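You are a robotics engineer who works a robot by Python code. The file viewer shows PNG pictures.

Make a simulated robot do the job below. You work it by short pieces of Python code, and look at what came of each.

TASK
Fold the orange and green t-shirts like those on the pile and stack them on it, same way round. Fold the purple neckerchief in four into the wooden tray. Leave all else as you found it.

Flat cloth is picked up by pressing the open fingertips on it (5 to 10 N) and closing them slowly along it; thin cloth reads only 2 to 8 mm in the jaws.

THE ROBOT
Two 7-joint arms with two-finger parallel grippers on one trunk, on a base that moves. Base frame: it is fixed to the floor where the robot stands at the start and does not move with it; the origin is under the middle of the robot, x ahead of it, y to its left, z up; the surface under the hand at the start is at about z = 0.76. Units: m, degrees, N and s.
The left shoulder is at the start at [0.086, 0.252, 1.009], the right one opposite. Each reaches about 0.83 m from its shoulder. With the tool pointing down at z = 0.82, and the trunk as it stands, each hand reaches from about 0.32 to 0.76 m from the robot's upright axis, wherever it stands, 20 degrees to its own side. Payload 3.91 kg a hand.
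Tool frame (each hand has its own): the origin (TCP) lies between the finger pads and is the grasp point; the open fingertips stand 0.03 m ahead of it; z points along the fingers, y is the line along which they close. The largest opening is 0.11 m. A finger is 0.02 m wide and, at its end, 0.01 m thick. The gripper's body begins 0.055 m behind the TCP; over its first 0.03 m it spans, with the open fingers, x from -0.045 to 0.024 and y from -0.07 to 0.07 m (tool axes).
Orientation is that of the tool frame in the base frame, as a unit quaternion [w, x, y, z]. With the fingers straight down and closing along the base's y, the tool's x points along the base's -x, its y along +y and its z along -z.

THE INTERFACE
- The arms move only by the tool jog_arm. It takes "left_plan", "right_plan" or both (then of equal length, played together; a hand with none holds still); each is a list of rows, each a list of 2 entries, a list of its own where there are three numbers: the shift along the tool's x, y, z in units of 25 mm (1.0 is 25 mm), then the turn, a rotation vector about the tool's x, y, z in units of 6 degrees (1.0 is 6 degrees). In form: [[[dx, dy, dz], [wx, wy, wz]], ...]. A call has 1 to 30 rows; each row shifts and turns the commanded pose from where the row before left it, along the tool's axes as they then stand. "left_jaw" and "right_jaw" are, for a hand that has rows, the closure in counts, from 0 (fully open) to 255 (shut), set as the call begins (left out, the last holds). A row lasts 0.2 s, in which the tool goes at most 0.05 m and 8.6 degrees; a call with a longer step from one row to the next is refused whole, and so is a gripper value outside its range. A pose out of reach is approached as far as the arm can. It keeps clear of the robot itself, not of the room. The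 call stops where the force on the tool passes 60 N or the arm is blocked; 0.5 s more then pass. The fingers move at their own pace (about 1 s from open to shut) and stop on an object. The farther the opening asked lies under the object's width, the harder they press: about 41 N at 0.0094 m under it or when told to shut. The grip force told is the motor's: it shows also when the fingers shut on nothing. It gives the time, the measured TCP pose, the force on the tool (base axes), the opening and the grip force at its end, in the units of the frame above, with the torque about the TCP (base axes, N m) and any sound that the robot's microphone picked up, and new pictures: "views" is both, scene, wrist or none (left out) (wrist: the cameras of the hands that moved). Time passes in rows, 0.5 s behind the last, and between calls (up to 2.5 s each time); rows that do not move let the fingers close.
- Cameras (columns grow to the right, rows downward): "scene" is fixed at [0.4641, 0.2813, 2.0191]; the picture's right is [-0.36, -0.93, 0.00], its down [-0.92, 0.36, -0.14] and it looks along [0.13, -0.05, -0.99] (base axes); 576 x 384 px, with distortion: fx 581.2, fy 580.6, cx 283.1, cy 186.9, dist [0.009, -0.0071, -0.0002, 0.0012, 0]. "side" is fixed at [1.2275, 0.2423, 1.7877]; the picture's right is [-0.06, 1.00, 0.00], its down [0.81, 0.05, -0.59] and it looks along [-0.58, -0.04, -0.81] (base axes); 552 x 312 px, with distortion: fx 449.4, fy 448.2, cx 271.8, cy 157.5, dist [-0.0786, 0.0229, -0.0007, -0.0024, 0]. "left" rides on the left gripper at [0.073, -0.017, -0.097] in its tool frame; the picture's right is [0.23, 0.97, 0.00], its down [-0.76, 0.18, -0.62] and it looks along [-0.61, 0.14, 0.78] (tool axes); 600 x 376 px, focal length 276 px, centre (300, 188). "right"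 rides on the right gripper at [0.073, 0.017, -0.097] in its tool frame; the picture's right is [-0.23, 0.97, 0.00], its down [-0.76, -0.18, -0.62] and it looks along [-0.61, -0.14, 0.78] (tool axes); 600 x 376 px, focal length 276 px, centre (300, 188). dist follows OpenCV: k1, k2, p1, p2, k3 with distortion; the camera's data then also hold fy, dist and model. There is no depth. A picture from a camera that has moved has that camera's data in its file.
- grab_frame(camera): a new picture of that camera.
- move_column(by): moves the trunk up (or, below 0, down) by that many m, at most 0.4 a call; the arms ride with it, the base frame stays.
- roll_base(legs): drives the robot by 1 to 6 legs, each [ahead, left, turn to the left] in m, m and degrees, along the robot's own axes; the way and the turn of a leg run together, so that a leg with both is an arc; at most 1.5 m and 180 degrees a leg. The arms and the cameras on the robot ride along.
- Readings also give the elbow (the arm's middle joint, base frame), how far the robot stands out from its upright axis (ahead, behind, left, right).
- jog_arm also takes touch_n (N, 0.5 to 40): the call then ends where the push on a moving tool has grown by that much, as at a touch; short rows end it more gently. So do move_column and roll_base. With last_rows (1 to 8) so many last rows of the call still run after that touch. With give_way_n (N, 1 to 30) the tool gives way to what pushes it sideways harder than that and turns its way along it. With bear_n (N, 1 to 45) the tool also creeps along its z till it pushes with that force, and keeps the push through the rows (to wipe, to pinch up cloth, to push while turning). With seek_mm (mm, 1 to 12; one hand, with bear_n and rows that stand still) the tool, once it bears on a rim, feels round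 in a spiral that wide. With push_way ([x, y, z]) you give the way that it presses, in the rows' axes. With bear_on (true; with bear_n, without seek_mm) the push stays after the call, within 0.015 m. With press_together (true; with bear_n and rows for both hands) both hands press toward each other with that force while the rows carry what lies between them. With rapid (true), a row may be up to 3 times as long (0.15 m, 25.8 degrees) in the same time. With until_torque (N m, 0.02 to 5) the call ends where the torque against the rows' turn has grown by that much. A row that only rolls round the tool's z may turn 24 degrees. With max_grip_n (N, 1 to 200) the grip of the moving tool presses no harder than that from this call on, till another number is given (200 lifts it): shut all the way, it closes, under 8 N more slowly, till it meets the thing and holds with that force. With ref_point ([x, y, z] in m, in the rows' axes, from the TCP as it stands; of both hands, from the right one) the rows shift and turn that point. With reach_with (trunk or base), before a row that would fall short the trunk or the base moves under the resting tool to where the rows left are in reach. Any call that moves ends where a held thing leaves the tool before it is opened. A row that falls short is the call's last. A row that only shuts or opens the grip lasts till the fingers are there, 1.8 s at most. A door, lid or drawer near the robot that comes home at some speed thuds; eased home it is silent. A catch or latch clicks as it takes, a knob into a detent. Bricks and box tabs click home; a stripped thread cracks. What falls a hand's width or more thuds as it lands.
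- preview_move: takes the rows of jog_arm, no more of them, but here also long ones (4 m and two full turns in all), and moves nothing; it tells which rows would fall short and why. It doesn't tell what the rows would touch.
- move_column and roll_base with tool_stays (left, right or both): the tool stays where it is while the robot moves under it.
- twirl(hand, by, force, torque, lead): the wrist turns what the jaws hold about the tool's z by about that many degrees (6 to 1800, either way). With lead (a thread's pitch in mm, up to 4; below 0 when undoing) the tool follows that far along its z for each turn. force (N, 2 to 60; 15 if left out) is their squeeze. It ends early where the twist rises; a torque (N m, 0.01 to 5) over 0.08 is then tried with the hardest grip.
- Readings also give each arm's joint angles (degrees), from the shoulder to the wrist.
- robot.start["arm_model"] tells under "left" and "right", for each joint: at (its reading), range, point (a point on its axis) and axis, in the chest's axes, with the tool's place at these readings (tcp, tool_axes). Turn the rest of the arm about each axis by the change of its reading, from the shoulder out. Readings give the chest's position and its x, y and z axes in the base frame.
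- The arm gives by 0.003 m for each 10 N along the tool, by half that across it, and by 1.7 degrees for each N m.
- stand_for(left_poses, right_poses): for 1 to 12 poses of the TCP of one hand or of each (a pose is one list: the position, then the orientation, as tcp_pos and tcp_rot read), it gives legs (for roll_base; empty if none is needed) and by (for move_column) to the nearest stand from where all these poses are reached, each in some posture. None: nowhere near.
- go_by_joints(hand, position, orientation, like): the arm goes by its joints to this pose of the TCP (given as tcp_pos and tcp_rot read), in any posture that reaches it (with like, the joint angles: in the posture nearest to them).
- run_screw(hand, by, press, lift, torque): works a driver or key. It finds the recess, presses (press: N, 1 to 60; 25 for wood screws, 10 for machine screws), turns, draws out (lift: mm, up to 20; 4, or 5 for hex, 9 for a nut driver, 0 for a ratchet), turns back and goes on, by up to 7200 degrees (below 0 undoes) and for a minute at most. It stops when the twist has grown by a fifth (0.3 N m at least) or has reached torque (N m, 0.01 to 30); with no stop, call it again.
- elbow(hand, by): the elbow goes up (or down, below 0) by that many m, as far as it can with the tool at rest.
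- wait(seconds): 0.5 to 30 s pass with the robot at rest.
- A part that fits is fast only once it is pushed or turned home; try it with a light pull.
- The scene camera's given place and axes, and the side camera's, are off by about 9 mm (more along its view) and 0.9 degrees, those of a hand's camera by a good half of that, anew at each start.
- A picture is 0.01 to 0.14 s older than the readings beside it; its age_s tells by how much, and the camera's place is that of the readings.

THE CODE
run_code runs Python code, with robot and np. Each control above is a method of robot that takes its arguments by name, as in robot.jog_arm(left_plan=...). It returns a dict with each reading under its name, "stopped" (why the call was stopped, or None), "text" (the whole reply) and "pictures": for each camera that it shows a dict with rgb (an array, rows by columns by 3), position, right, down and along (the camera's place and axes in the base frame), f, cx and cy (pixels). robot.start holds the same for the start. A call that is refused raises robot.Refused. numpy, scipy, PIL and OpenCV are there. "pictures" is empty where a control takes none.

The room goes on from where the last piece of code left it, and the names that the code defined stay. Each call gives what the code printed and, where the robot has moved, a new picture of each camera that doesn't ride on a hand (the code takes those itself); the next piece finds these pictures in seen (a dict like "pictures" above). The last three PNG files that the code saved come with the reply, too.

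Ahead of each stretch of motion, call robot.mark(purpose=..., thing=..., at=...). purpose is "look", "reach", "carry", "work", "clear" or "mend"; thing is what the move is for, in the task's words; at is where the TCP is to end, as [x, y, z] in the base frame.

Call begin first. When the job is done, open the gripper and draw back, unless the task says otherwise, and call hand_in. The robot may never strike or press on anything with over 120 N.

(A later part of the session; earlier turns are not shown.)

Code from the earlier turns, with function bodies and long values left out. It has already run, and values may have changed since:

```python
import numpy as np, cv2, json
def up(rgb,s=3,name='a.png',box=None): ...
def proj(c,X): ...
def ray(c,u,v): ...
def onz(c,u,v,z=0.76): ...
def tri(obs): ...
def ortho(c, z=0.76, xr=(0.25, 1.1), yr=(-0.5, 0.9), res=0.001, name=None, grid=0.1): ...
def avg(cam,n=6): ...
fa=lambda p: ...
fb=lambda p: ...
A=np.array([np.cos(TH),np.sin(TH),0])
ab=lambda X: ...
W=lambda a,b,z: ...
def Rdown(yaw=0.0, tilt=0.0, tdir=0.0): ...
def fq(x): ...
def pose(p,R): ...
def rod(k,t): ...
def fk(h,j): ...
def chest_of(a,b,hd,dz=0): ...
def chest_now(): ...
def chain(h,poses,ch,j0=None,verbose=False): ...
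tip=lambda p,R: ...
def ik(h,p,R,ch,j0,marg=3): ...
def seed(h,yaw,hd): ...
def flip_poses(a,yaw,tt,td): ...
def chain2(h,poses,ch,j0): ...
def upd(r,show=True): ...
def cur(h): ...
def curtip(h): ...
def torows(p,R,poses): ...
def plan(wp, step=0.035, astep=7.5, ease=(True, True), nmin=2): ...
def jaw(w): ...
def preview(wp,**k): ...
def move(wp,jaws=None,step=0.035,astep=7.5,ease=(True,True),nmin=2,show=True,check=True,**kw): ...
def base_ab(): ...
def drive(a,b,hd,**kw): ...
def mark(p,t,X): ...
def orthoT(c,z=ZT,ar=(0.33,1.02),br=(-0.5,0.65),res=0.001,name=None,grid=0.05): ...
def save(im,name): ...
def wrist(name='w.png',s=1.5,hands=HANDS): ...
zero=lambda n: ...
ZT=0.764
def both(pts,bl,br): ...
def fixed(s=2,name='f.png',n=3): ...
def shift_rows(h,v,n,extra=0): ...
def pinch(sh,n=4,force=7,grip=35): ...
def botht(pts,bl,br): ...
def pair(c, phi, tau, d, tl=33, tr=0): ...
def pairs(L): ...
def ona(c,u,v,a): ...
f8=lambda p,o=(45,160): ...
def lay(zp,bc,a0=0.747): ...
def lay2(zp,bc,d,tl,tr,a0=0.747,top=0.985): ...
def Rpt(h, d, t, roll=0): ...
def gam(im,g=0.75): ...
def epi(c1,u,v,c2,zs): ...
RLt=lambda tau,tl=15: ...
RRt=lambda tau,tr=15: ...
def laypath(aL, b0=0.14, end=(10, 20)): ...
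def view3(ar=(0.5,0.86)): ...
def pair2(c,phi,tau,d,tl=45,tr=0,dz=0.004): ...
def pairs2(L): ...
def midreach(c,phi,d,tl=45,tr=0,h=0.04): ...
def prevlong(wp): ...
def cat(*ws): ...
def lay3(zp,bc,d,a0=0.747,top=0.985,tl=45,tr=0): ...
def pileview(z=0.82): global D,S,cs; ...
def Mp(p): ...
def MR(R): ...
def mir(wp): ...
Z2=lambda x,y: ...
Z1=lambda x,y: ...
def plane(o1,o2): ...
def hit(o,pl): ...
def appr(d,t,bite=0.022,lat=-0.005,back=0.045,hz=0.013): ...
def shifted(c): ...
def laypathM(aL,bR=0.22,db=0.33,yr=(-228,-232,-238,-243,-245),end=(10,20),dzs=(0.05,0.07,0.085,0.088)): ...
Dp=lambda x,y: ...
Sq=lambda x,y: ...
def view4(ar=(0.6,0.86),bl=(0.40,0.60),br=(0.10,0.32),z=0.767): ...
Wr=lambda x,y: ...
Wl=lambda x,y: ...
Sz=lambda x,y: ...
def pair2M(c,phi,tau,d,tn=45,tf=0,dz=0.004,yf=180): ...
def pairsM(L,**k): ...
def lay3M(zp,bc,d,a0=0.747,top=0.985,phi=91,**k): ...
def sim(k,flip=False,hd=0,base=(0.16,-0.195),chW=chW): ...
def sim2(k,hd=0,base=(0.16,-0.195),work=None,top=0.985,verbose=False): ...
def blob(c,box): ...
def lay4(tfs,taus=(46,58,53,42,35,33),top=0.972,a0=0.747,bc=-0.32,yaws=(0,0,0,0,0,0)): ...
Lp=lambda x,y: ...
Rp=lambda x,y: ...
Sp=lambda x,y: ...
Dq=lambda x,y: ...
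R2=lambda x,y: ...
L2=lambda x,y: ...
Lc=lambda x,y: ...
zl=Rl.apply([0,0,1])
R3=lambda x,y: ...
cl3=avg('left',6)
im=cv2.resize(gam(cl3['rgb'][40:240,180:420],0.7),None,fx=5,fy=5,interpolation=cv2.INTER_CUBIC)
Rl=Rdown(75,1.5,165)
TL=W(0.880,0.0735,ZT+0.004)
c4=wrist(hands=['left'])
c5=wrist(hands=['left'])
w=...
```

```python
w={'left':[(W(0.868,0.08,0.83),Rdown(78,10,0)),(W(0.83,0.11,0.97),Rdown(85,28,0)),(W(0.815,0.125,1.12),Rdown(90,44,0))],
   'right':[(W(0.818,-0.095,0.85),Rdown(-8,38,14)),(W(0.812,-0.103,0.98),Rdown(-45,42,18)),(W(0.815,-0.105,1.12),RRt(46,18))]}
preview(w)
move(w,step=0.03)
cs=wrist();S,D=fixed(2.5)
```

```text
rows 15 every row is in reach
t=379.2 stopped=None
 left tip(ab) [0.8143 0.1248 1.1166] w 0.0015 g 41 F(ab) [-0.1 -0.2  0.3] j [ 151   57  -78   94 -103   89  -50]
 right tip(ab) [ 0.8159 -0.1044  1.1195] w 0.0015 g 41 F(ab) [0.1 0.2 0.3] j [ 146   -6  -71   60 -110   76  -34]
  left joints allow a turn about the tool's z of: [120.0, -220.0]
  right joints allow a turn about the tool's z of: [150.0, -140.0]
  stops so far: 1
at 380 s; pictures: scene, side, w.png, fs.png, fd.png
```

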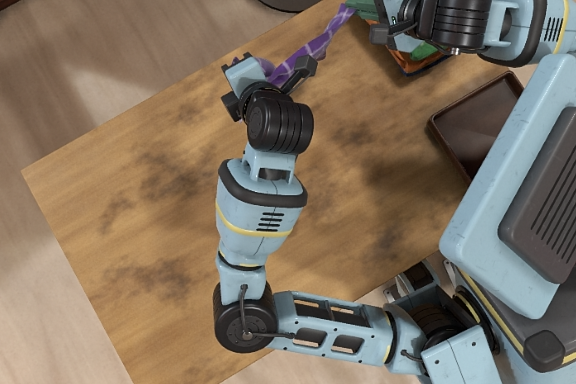

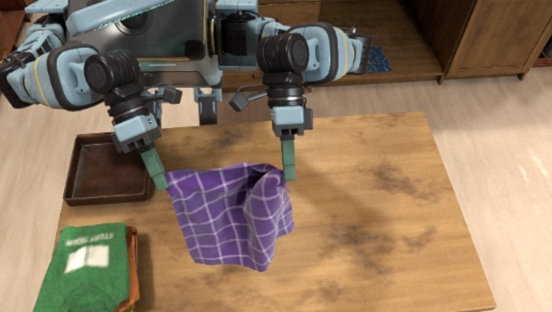

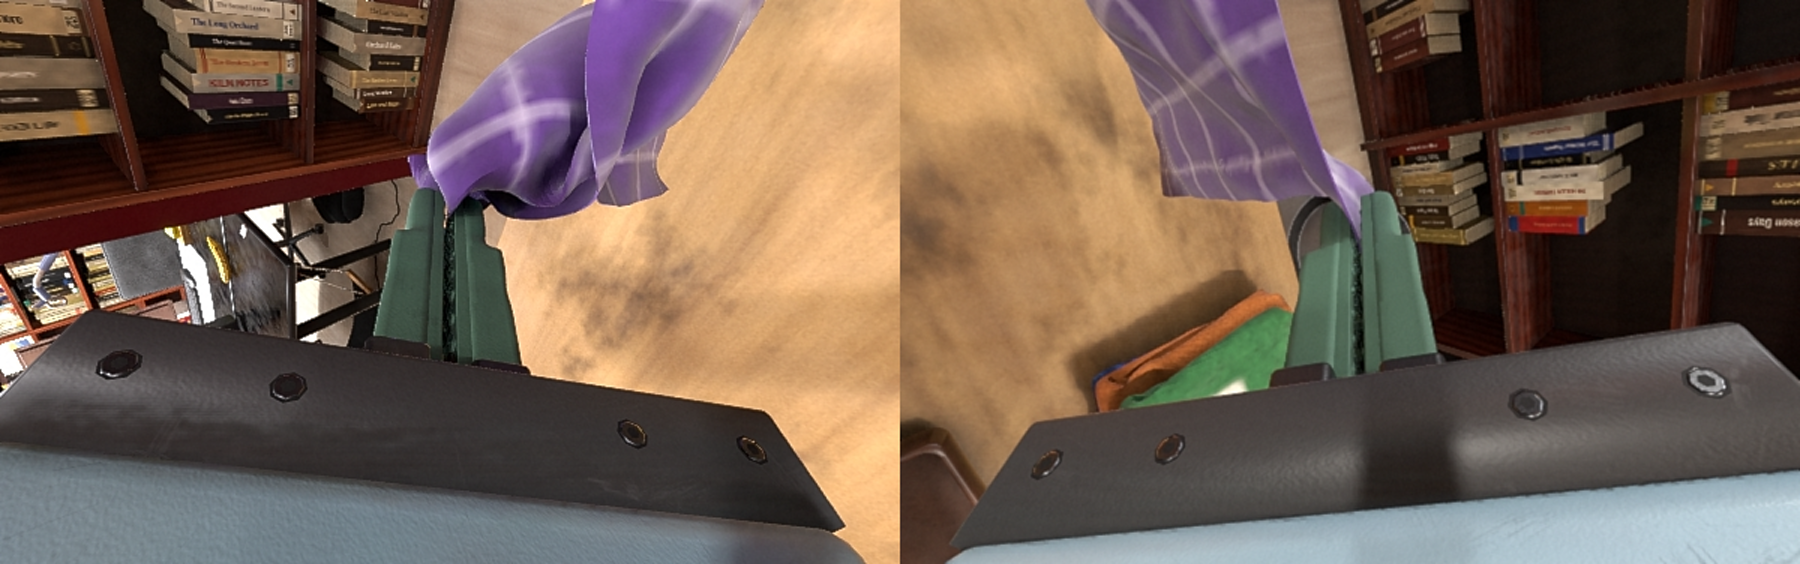

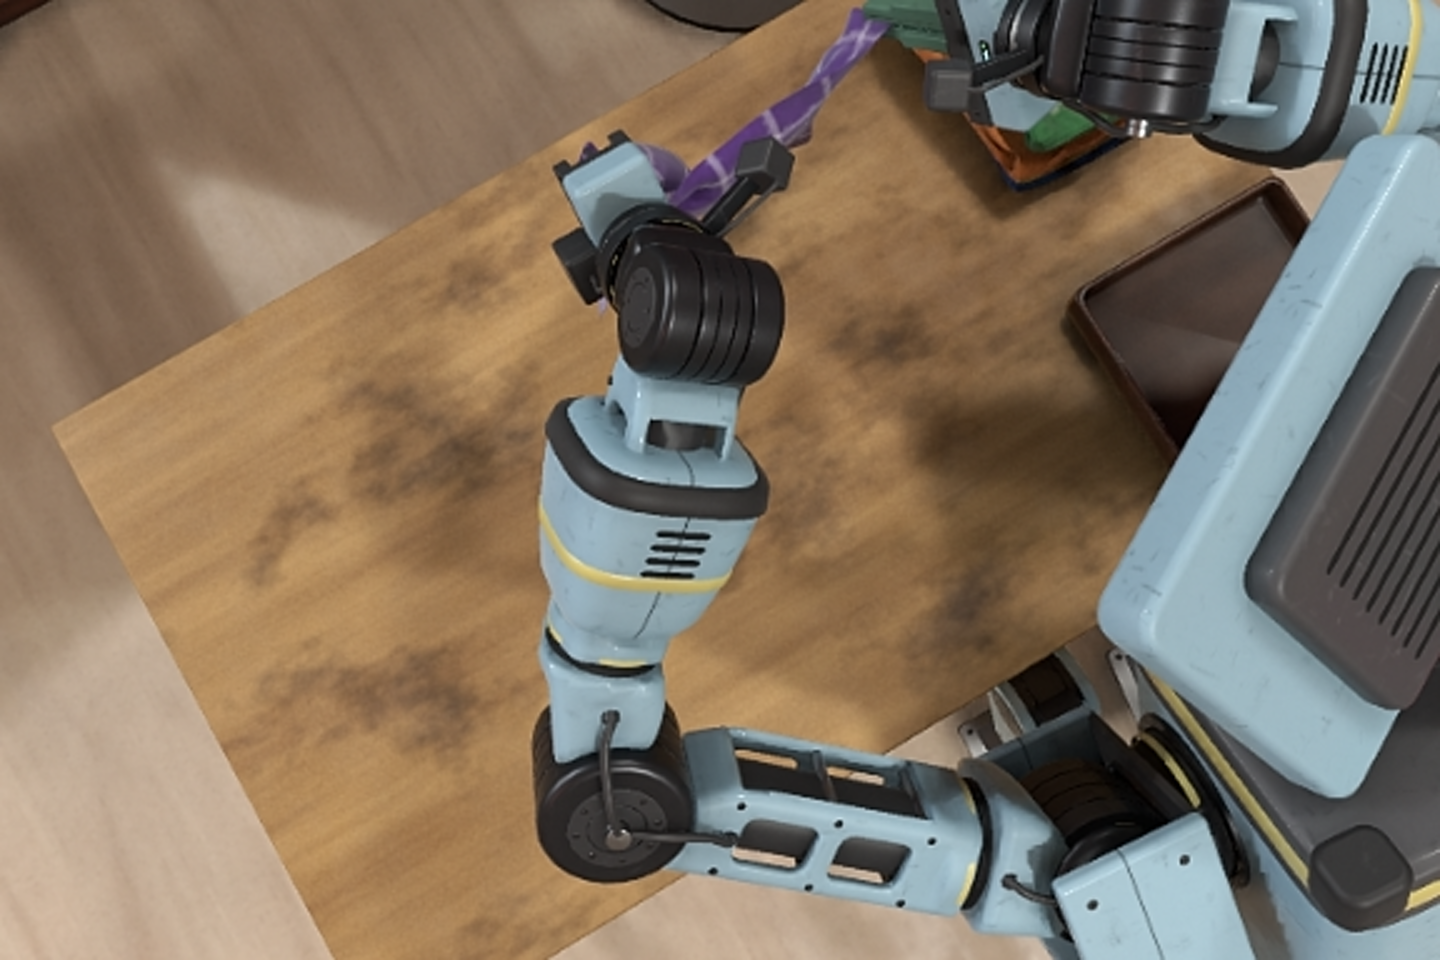

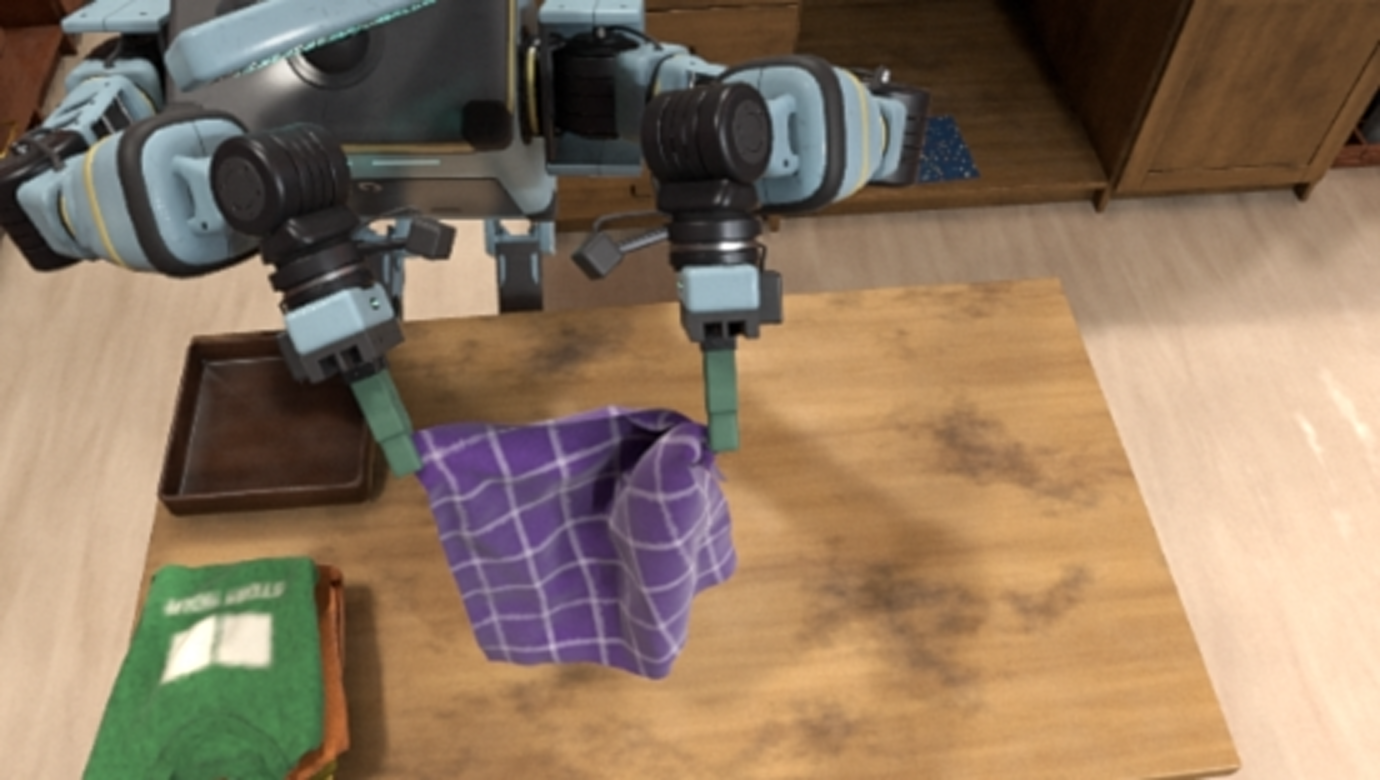

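```python
D=avg('side',10);cl=avg('left',8)
up(gam(D['rgb'],0.7),10,'a.png',(155,150,310,280))
up(gam(cl['rgb'],0.7),5,'b.png',(240,0,520,200))
```

```text
at 381 s; pictures: a.png, b.png
```

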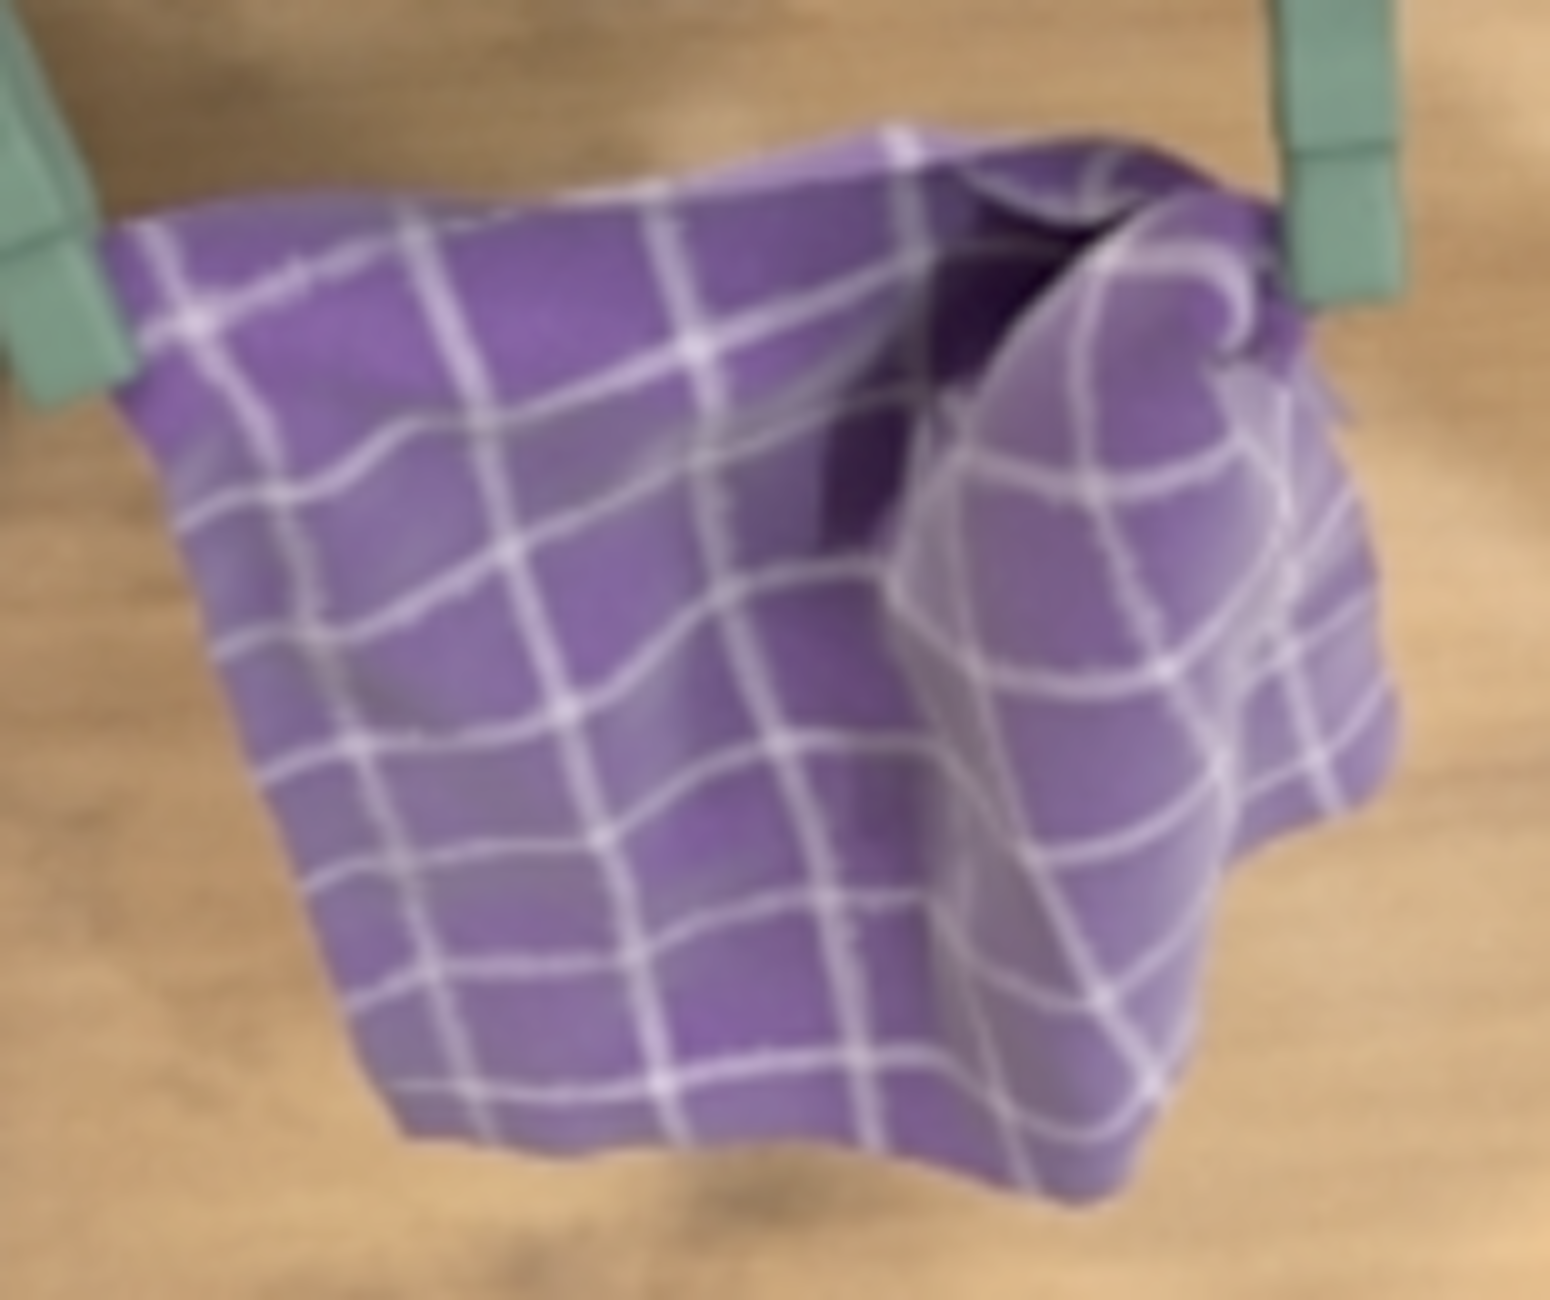

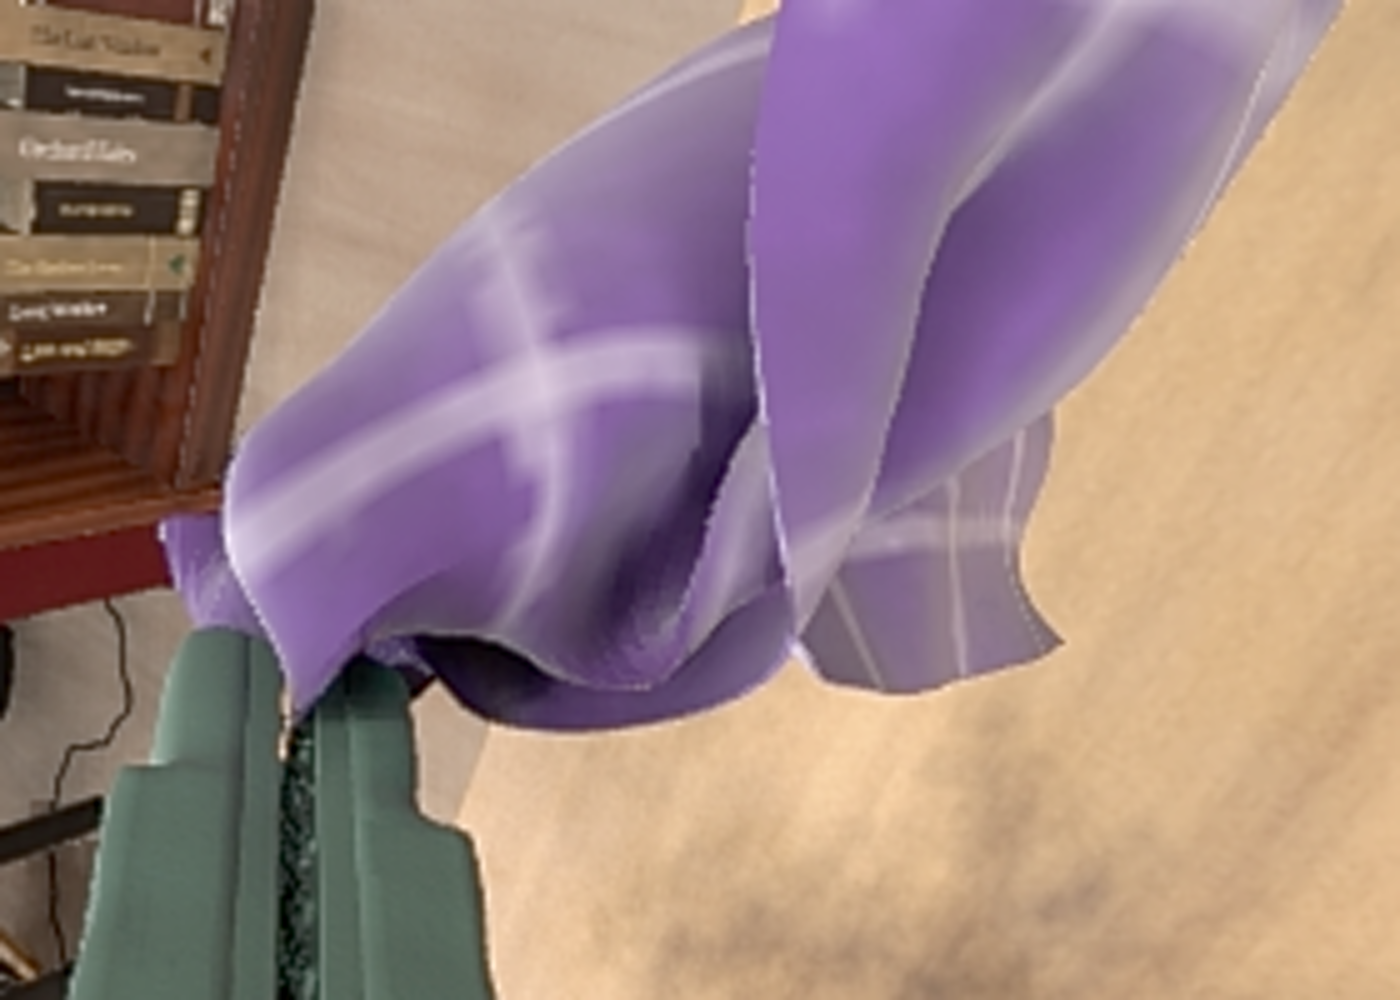

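```python
w={'left':[(W(0.815,0.175,1.12),Rdown(90,44,0))]}
move(w,step=0.008,touch_n=1.5)
D=avg('side',6);cl=avg('left',4)
up(gam(D['rgb'],0.7),9,'a.png',(155,150,335,280))
up(gam(cl['rgb'],0.7),5,'b.png',(240,0,520,200))
```

```text
t=383.4 stopped=None
 left tip(ab) [0.8153 0.1753 1.1205] w 0.0015 g 41 F(ab) [-0.1 -0.8  0.6] j [ 150   61  -76   90 -102   89  -58]
 right tip(ab) [ 0.8161 -0.1046  1.1193] w 0.0015 g 40 F(ab) [0.  0.9 0.5] j [ 146   -6  -71   60 -110   76  -34]
  left joints allow a turn about the tool's z of: [110.0, -230.0]
  stops so far: 1
at 384 s; pictures: scene, side, a.png, b.png
```

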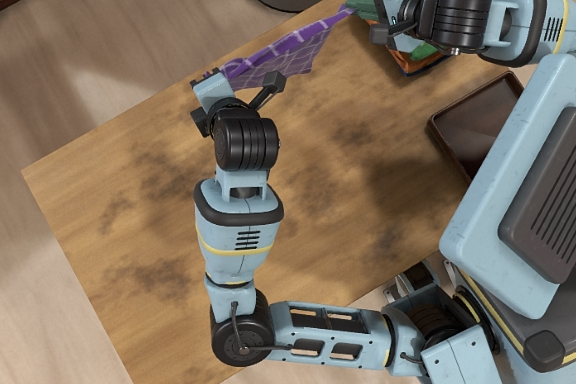

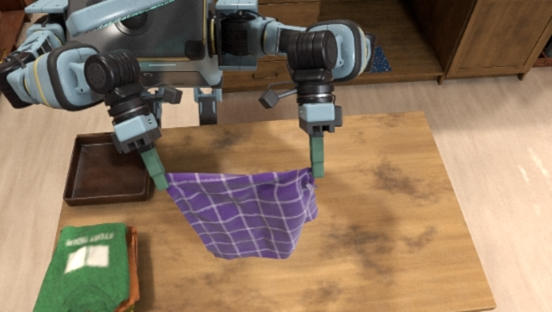

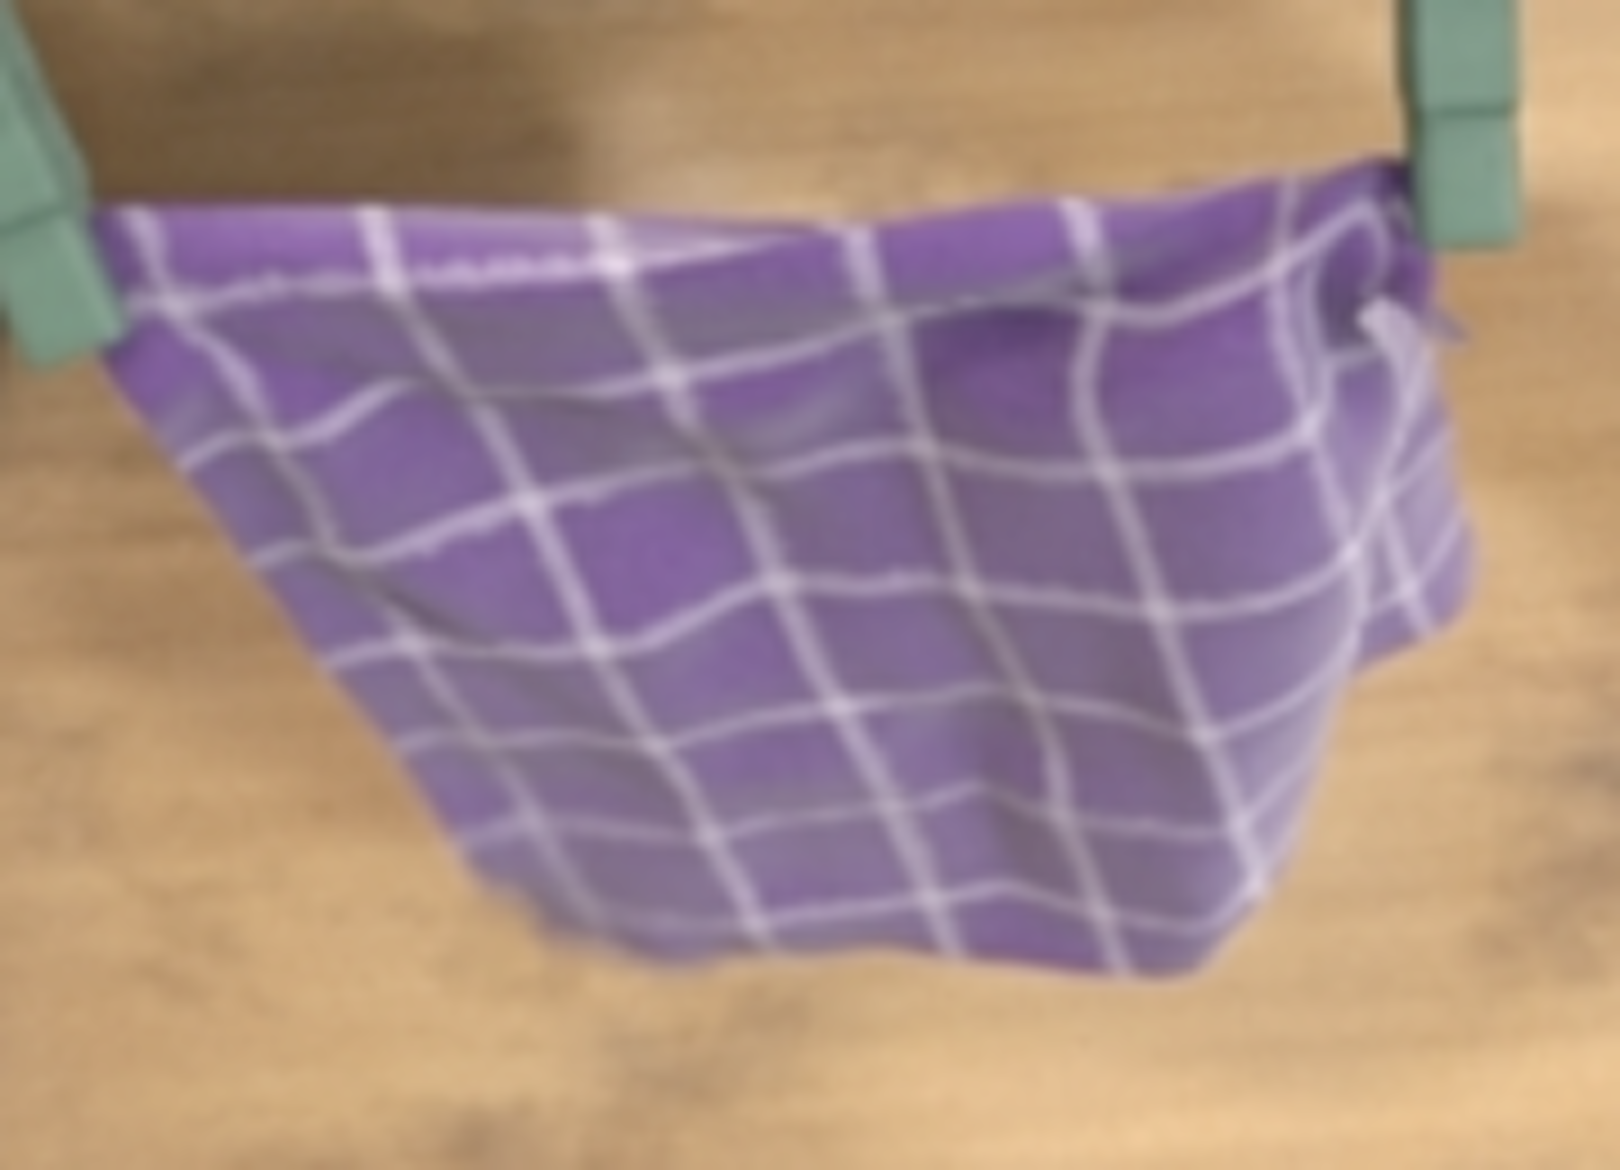

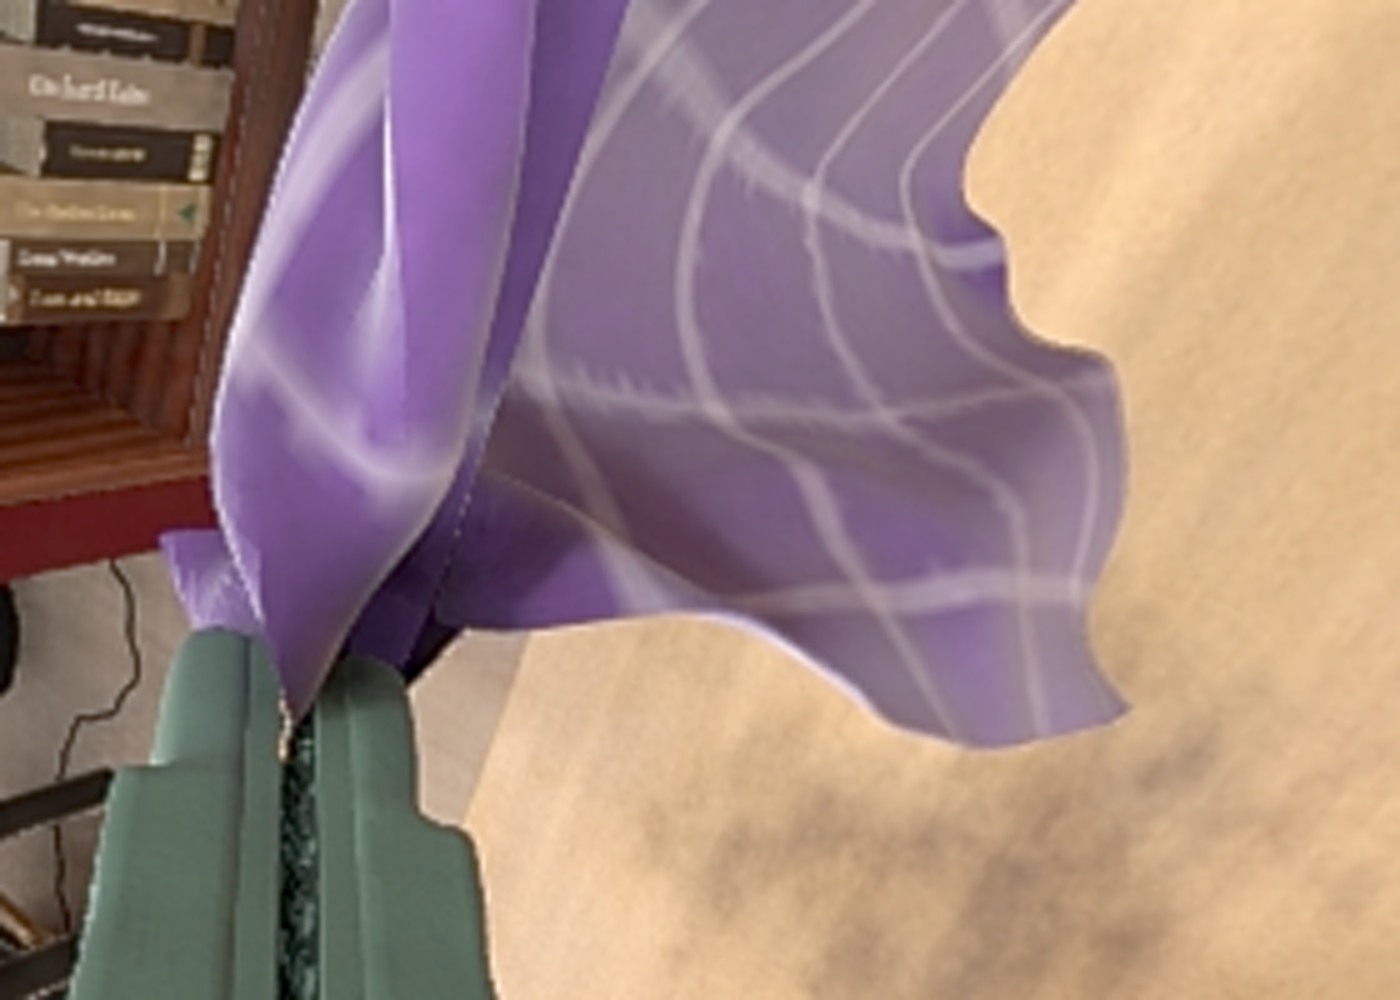

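```python
mark('carry','purple neckerchief',W(0.48,0.175,ZT+0.012))
drive(0.115,0.02,0,tool_stays='both')
bl,br=0.173,-0.105
pts=[(0.825,0.30,46),(0.70,0.19,34),(0.575,0.085,18),(0.49,0.012,2)]
lp={'left':[(W(a,bl,ZT+h),RLt(t,0)) for a,h,t in pts],'right':[(W(a-0.01*(i>1),br,ZT+h),RRt(t,6)) for i,(a,h,t) in enumerate(pts)]}
preview(lp,step=0.024)
```

```text
t=389.0 stopped=None
 left tip(ab) [0.8162 0.1703 1.1202] w 0.0015 g 41 F(ab) [ 0.2 -0.8  0.4] j [ 150   25  -81   75 -106   86  -41]
 right tip(ab) [ 0.8163 -0.1097  1.1198] w 0.0015 g 40 F(ab) [-0.1  0.8  1. ] j [ 140   28  -66   78 -105   78  -48]
  stops so far: 1
base [ 0.115  0.016 -0.1  ] [0.71, 0.32, 0.44, 0.46]
rows 23 every row is in reach
at 389 s; pictures: scene, side
```

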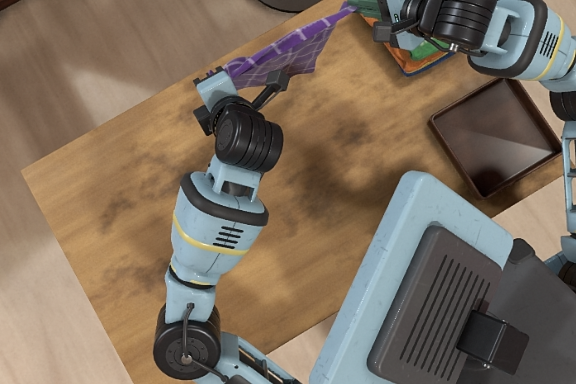

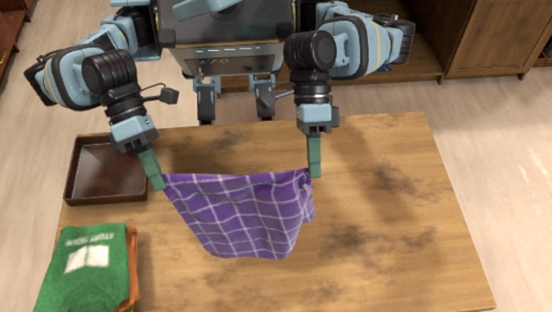

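```python
mark('work','purple neckerchief',W(0.49,0.173,ZT+0.012))
move(lp,step=0.024)
cs=wrist();S,D=fixed(2.5)
def nview(z=0.765,ar=(0.42,0.86),br=(-0.2,0.26)):
    save(np.hstack([orthoT(S,z,ar=ar,br=br,res=0.00055,grid=0.05),orthoT(D,z,ar=ar,br=br,res=0.00055,grid=0.05)]),'o.png')
nview()
```

```text
t=394.3 stopped=None
 left tip(ab) [0.4901 0.1728 0.7759] w 0.0015 g 41 F(ab) [-0.2  0.   0.2] j [124  45 -92 136 -94  88   2]
 right tip(ab) [ 0.4807 -0.1054  0.7753] w 0.0015 g 41 F(ab) [0.3 0.1 0.8] j [114  42 -82 136 -98  91   4]
  left joints allow a turn about the tool's z of: [170.0, -170.0]
  right joints allow a turn about the tool's z of: [170.0, -170.0]
  stops so far: 1
at 394 s; pictures: scene, side, fs.png, fd.png, o.png
```

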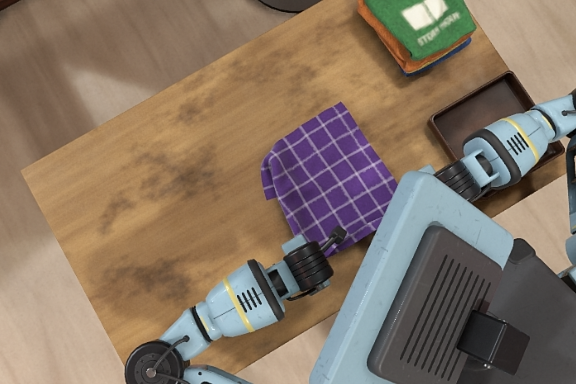

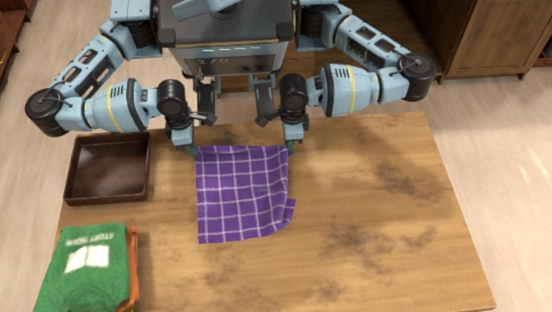

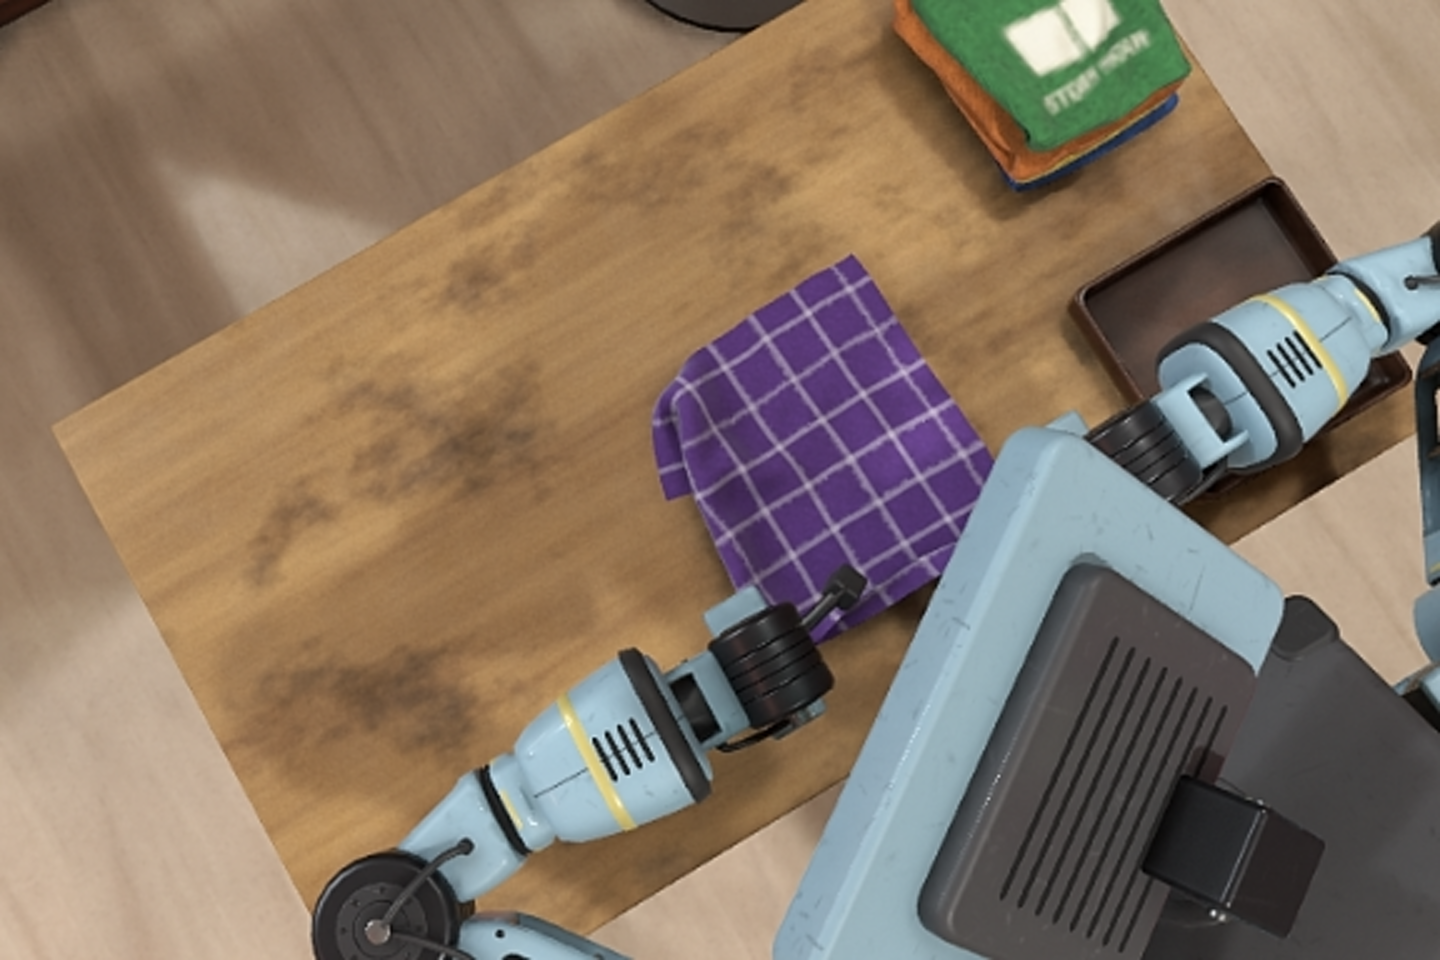

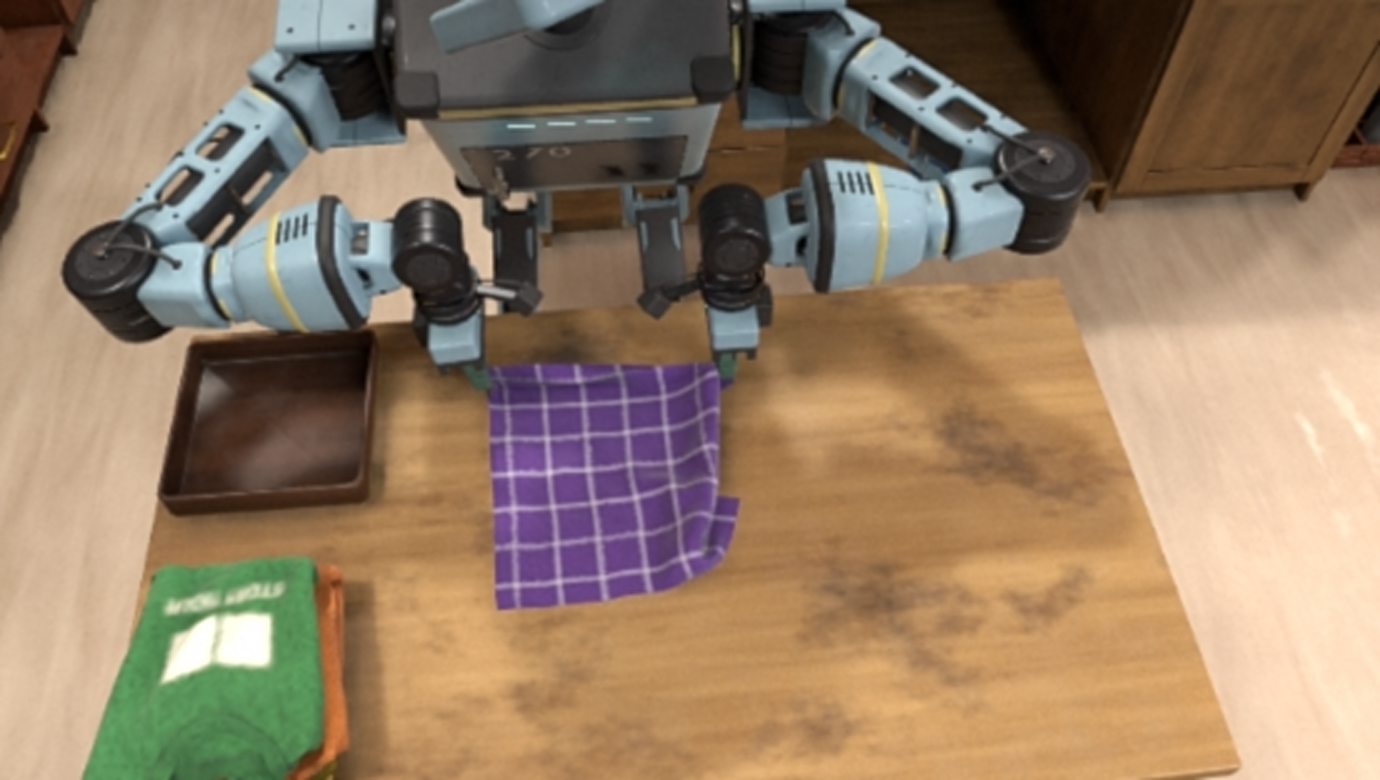

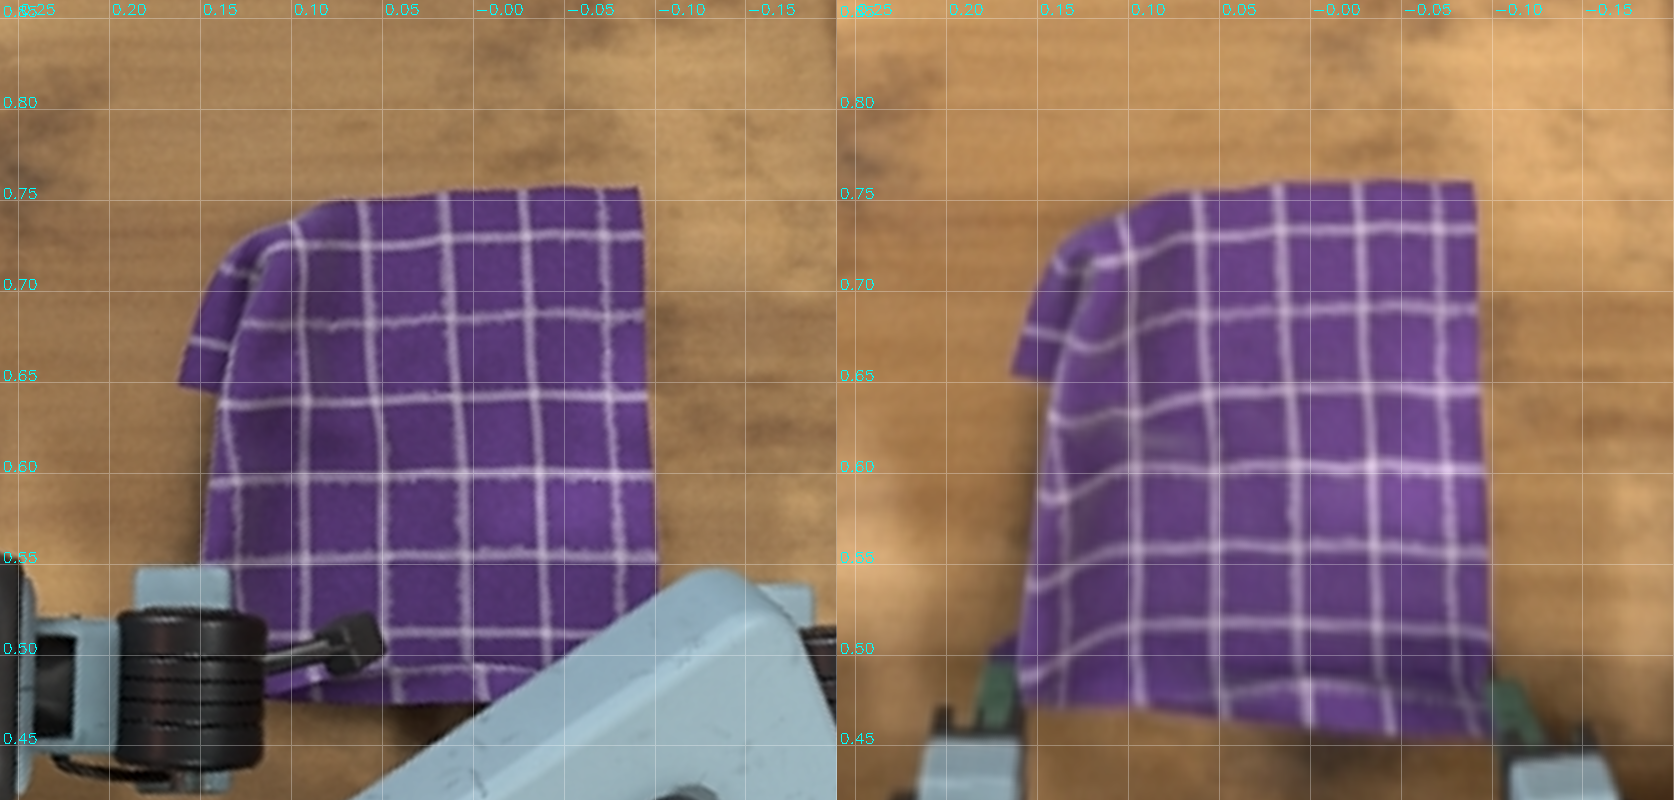

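```python
mark('mend','purple neckerchief',W(0.485,0.19,ZT+0.055))
move({'left':[(W(0.485,0.177,ZT+0.016),RLt(2,0)),(W(0.487,0.19,ZT+0.055),RLt(2,0))]},jaws={'left':0.04},step=0.008)
cl=avg('left',6);S,D=fixed(2.5);up(gam(cl['rgb'],0.7),3,'w.png')
save(np.hstack([orthoT(cl,0.765,ar=(0.42,0.62),br=(0.08,0.26),res=0.00025,grid=0.02),orthoT(D,0.765,ar=(0.42,0.62),br=(0.08,0.26),res=0.00025,grid=0.02)]),'o.png')
```

```text
t=396.2 stopped=None
 left tip(ab) [0.4869 0.1902 0.8191] w 0.0406 g 0 F(ab) [-0.1  0.1  0.2] j [129  48 -87 137 -87  92  -1]
 right tip(ab) [ 0.4809 -0.1055  0.7755] w 0.0015 g 41 F(ab) [ 0.1 -0.1  0.6] j [114  42 -82 136 -98  91   3]
  left joints allow a turn about the tool's z of: [170.0, -170.0]
  stops so far: 1
at 396 s; pictures: scene, side, fd.png, w.png, o.png
```

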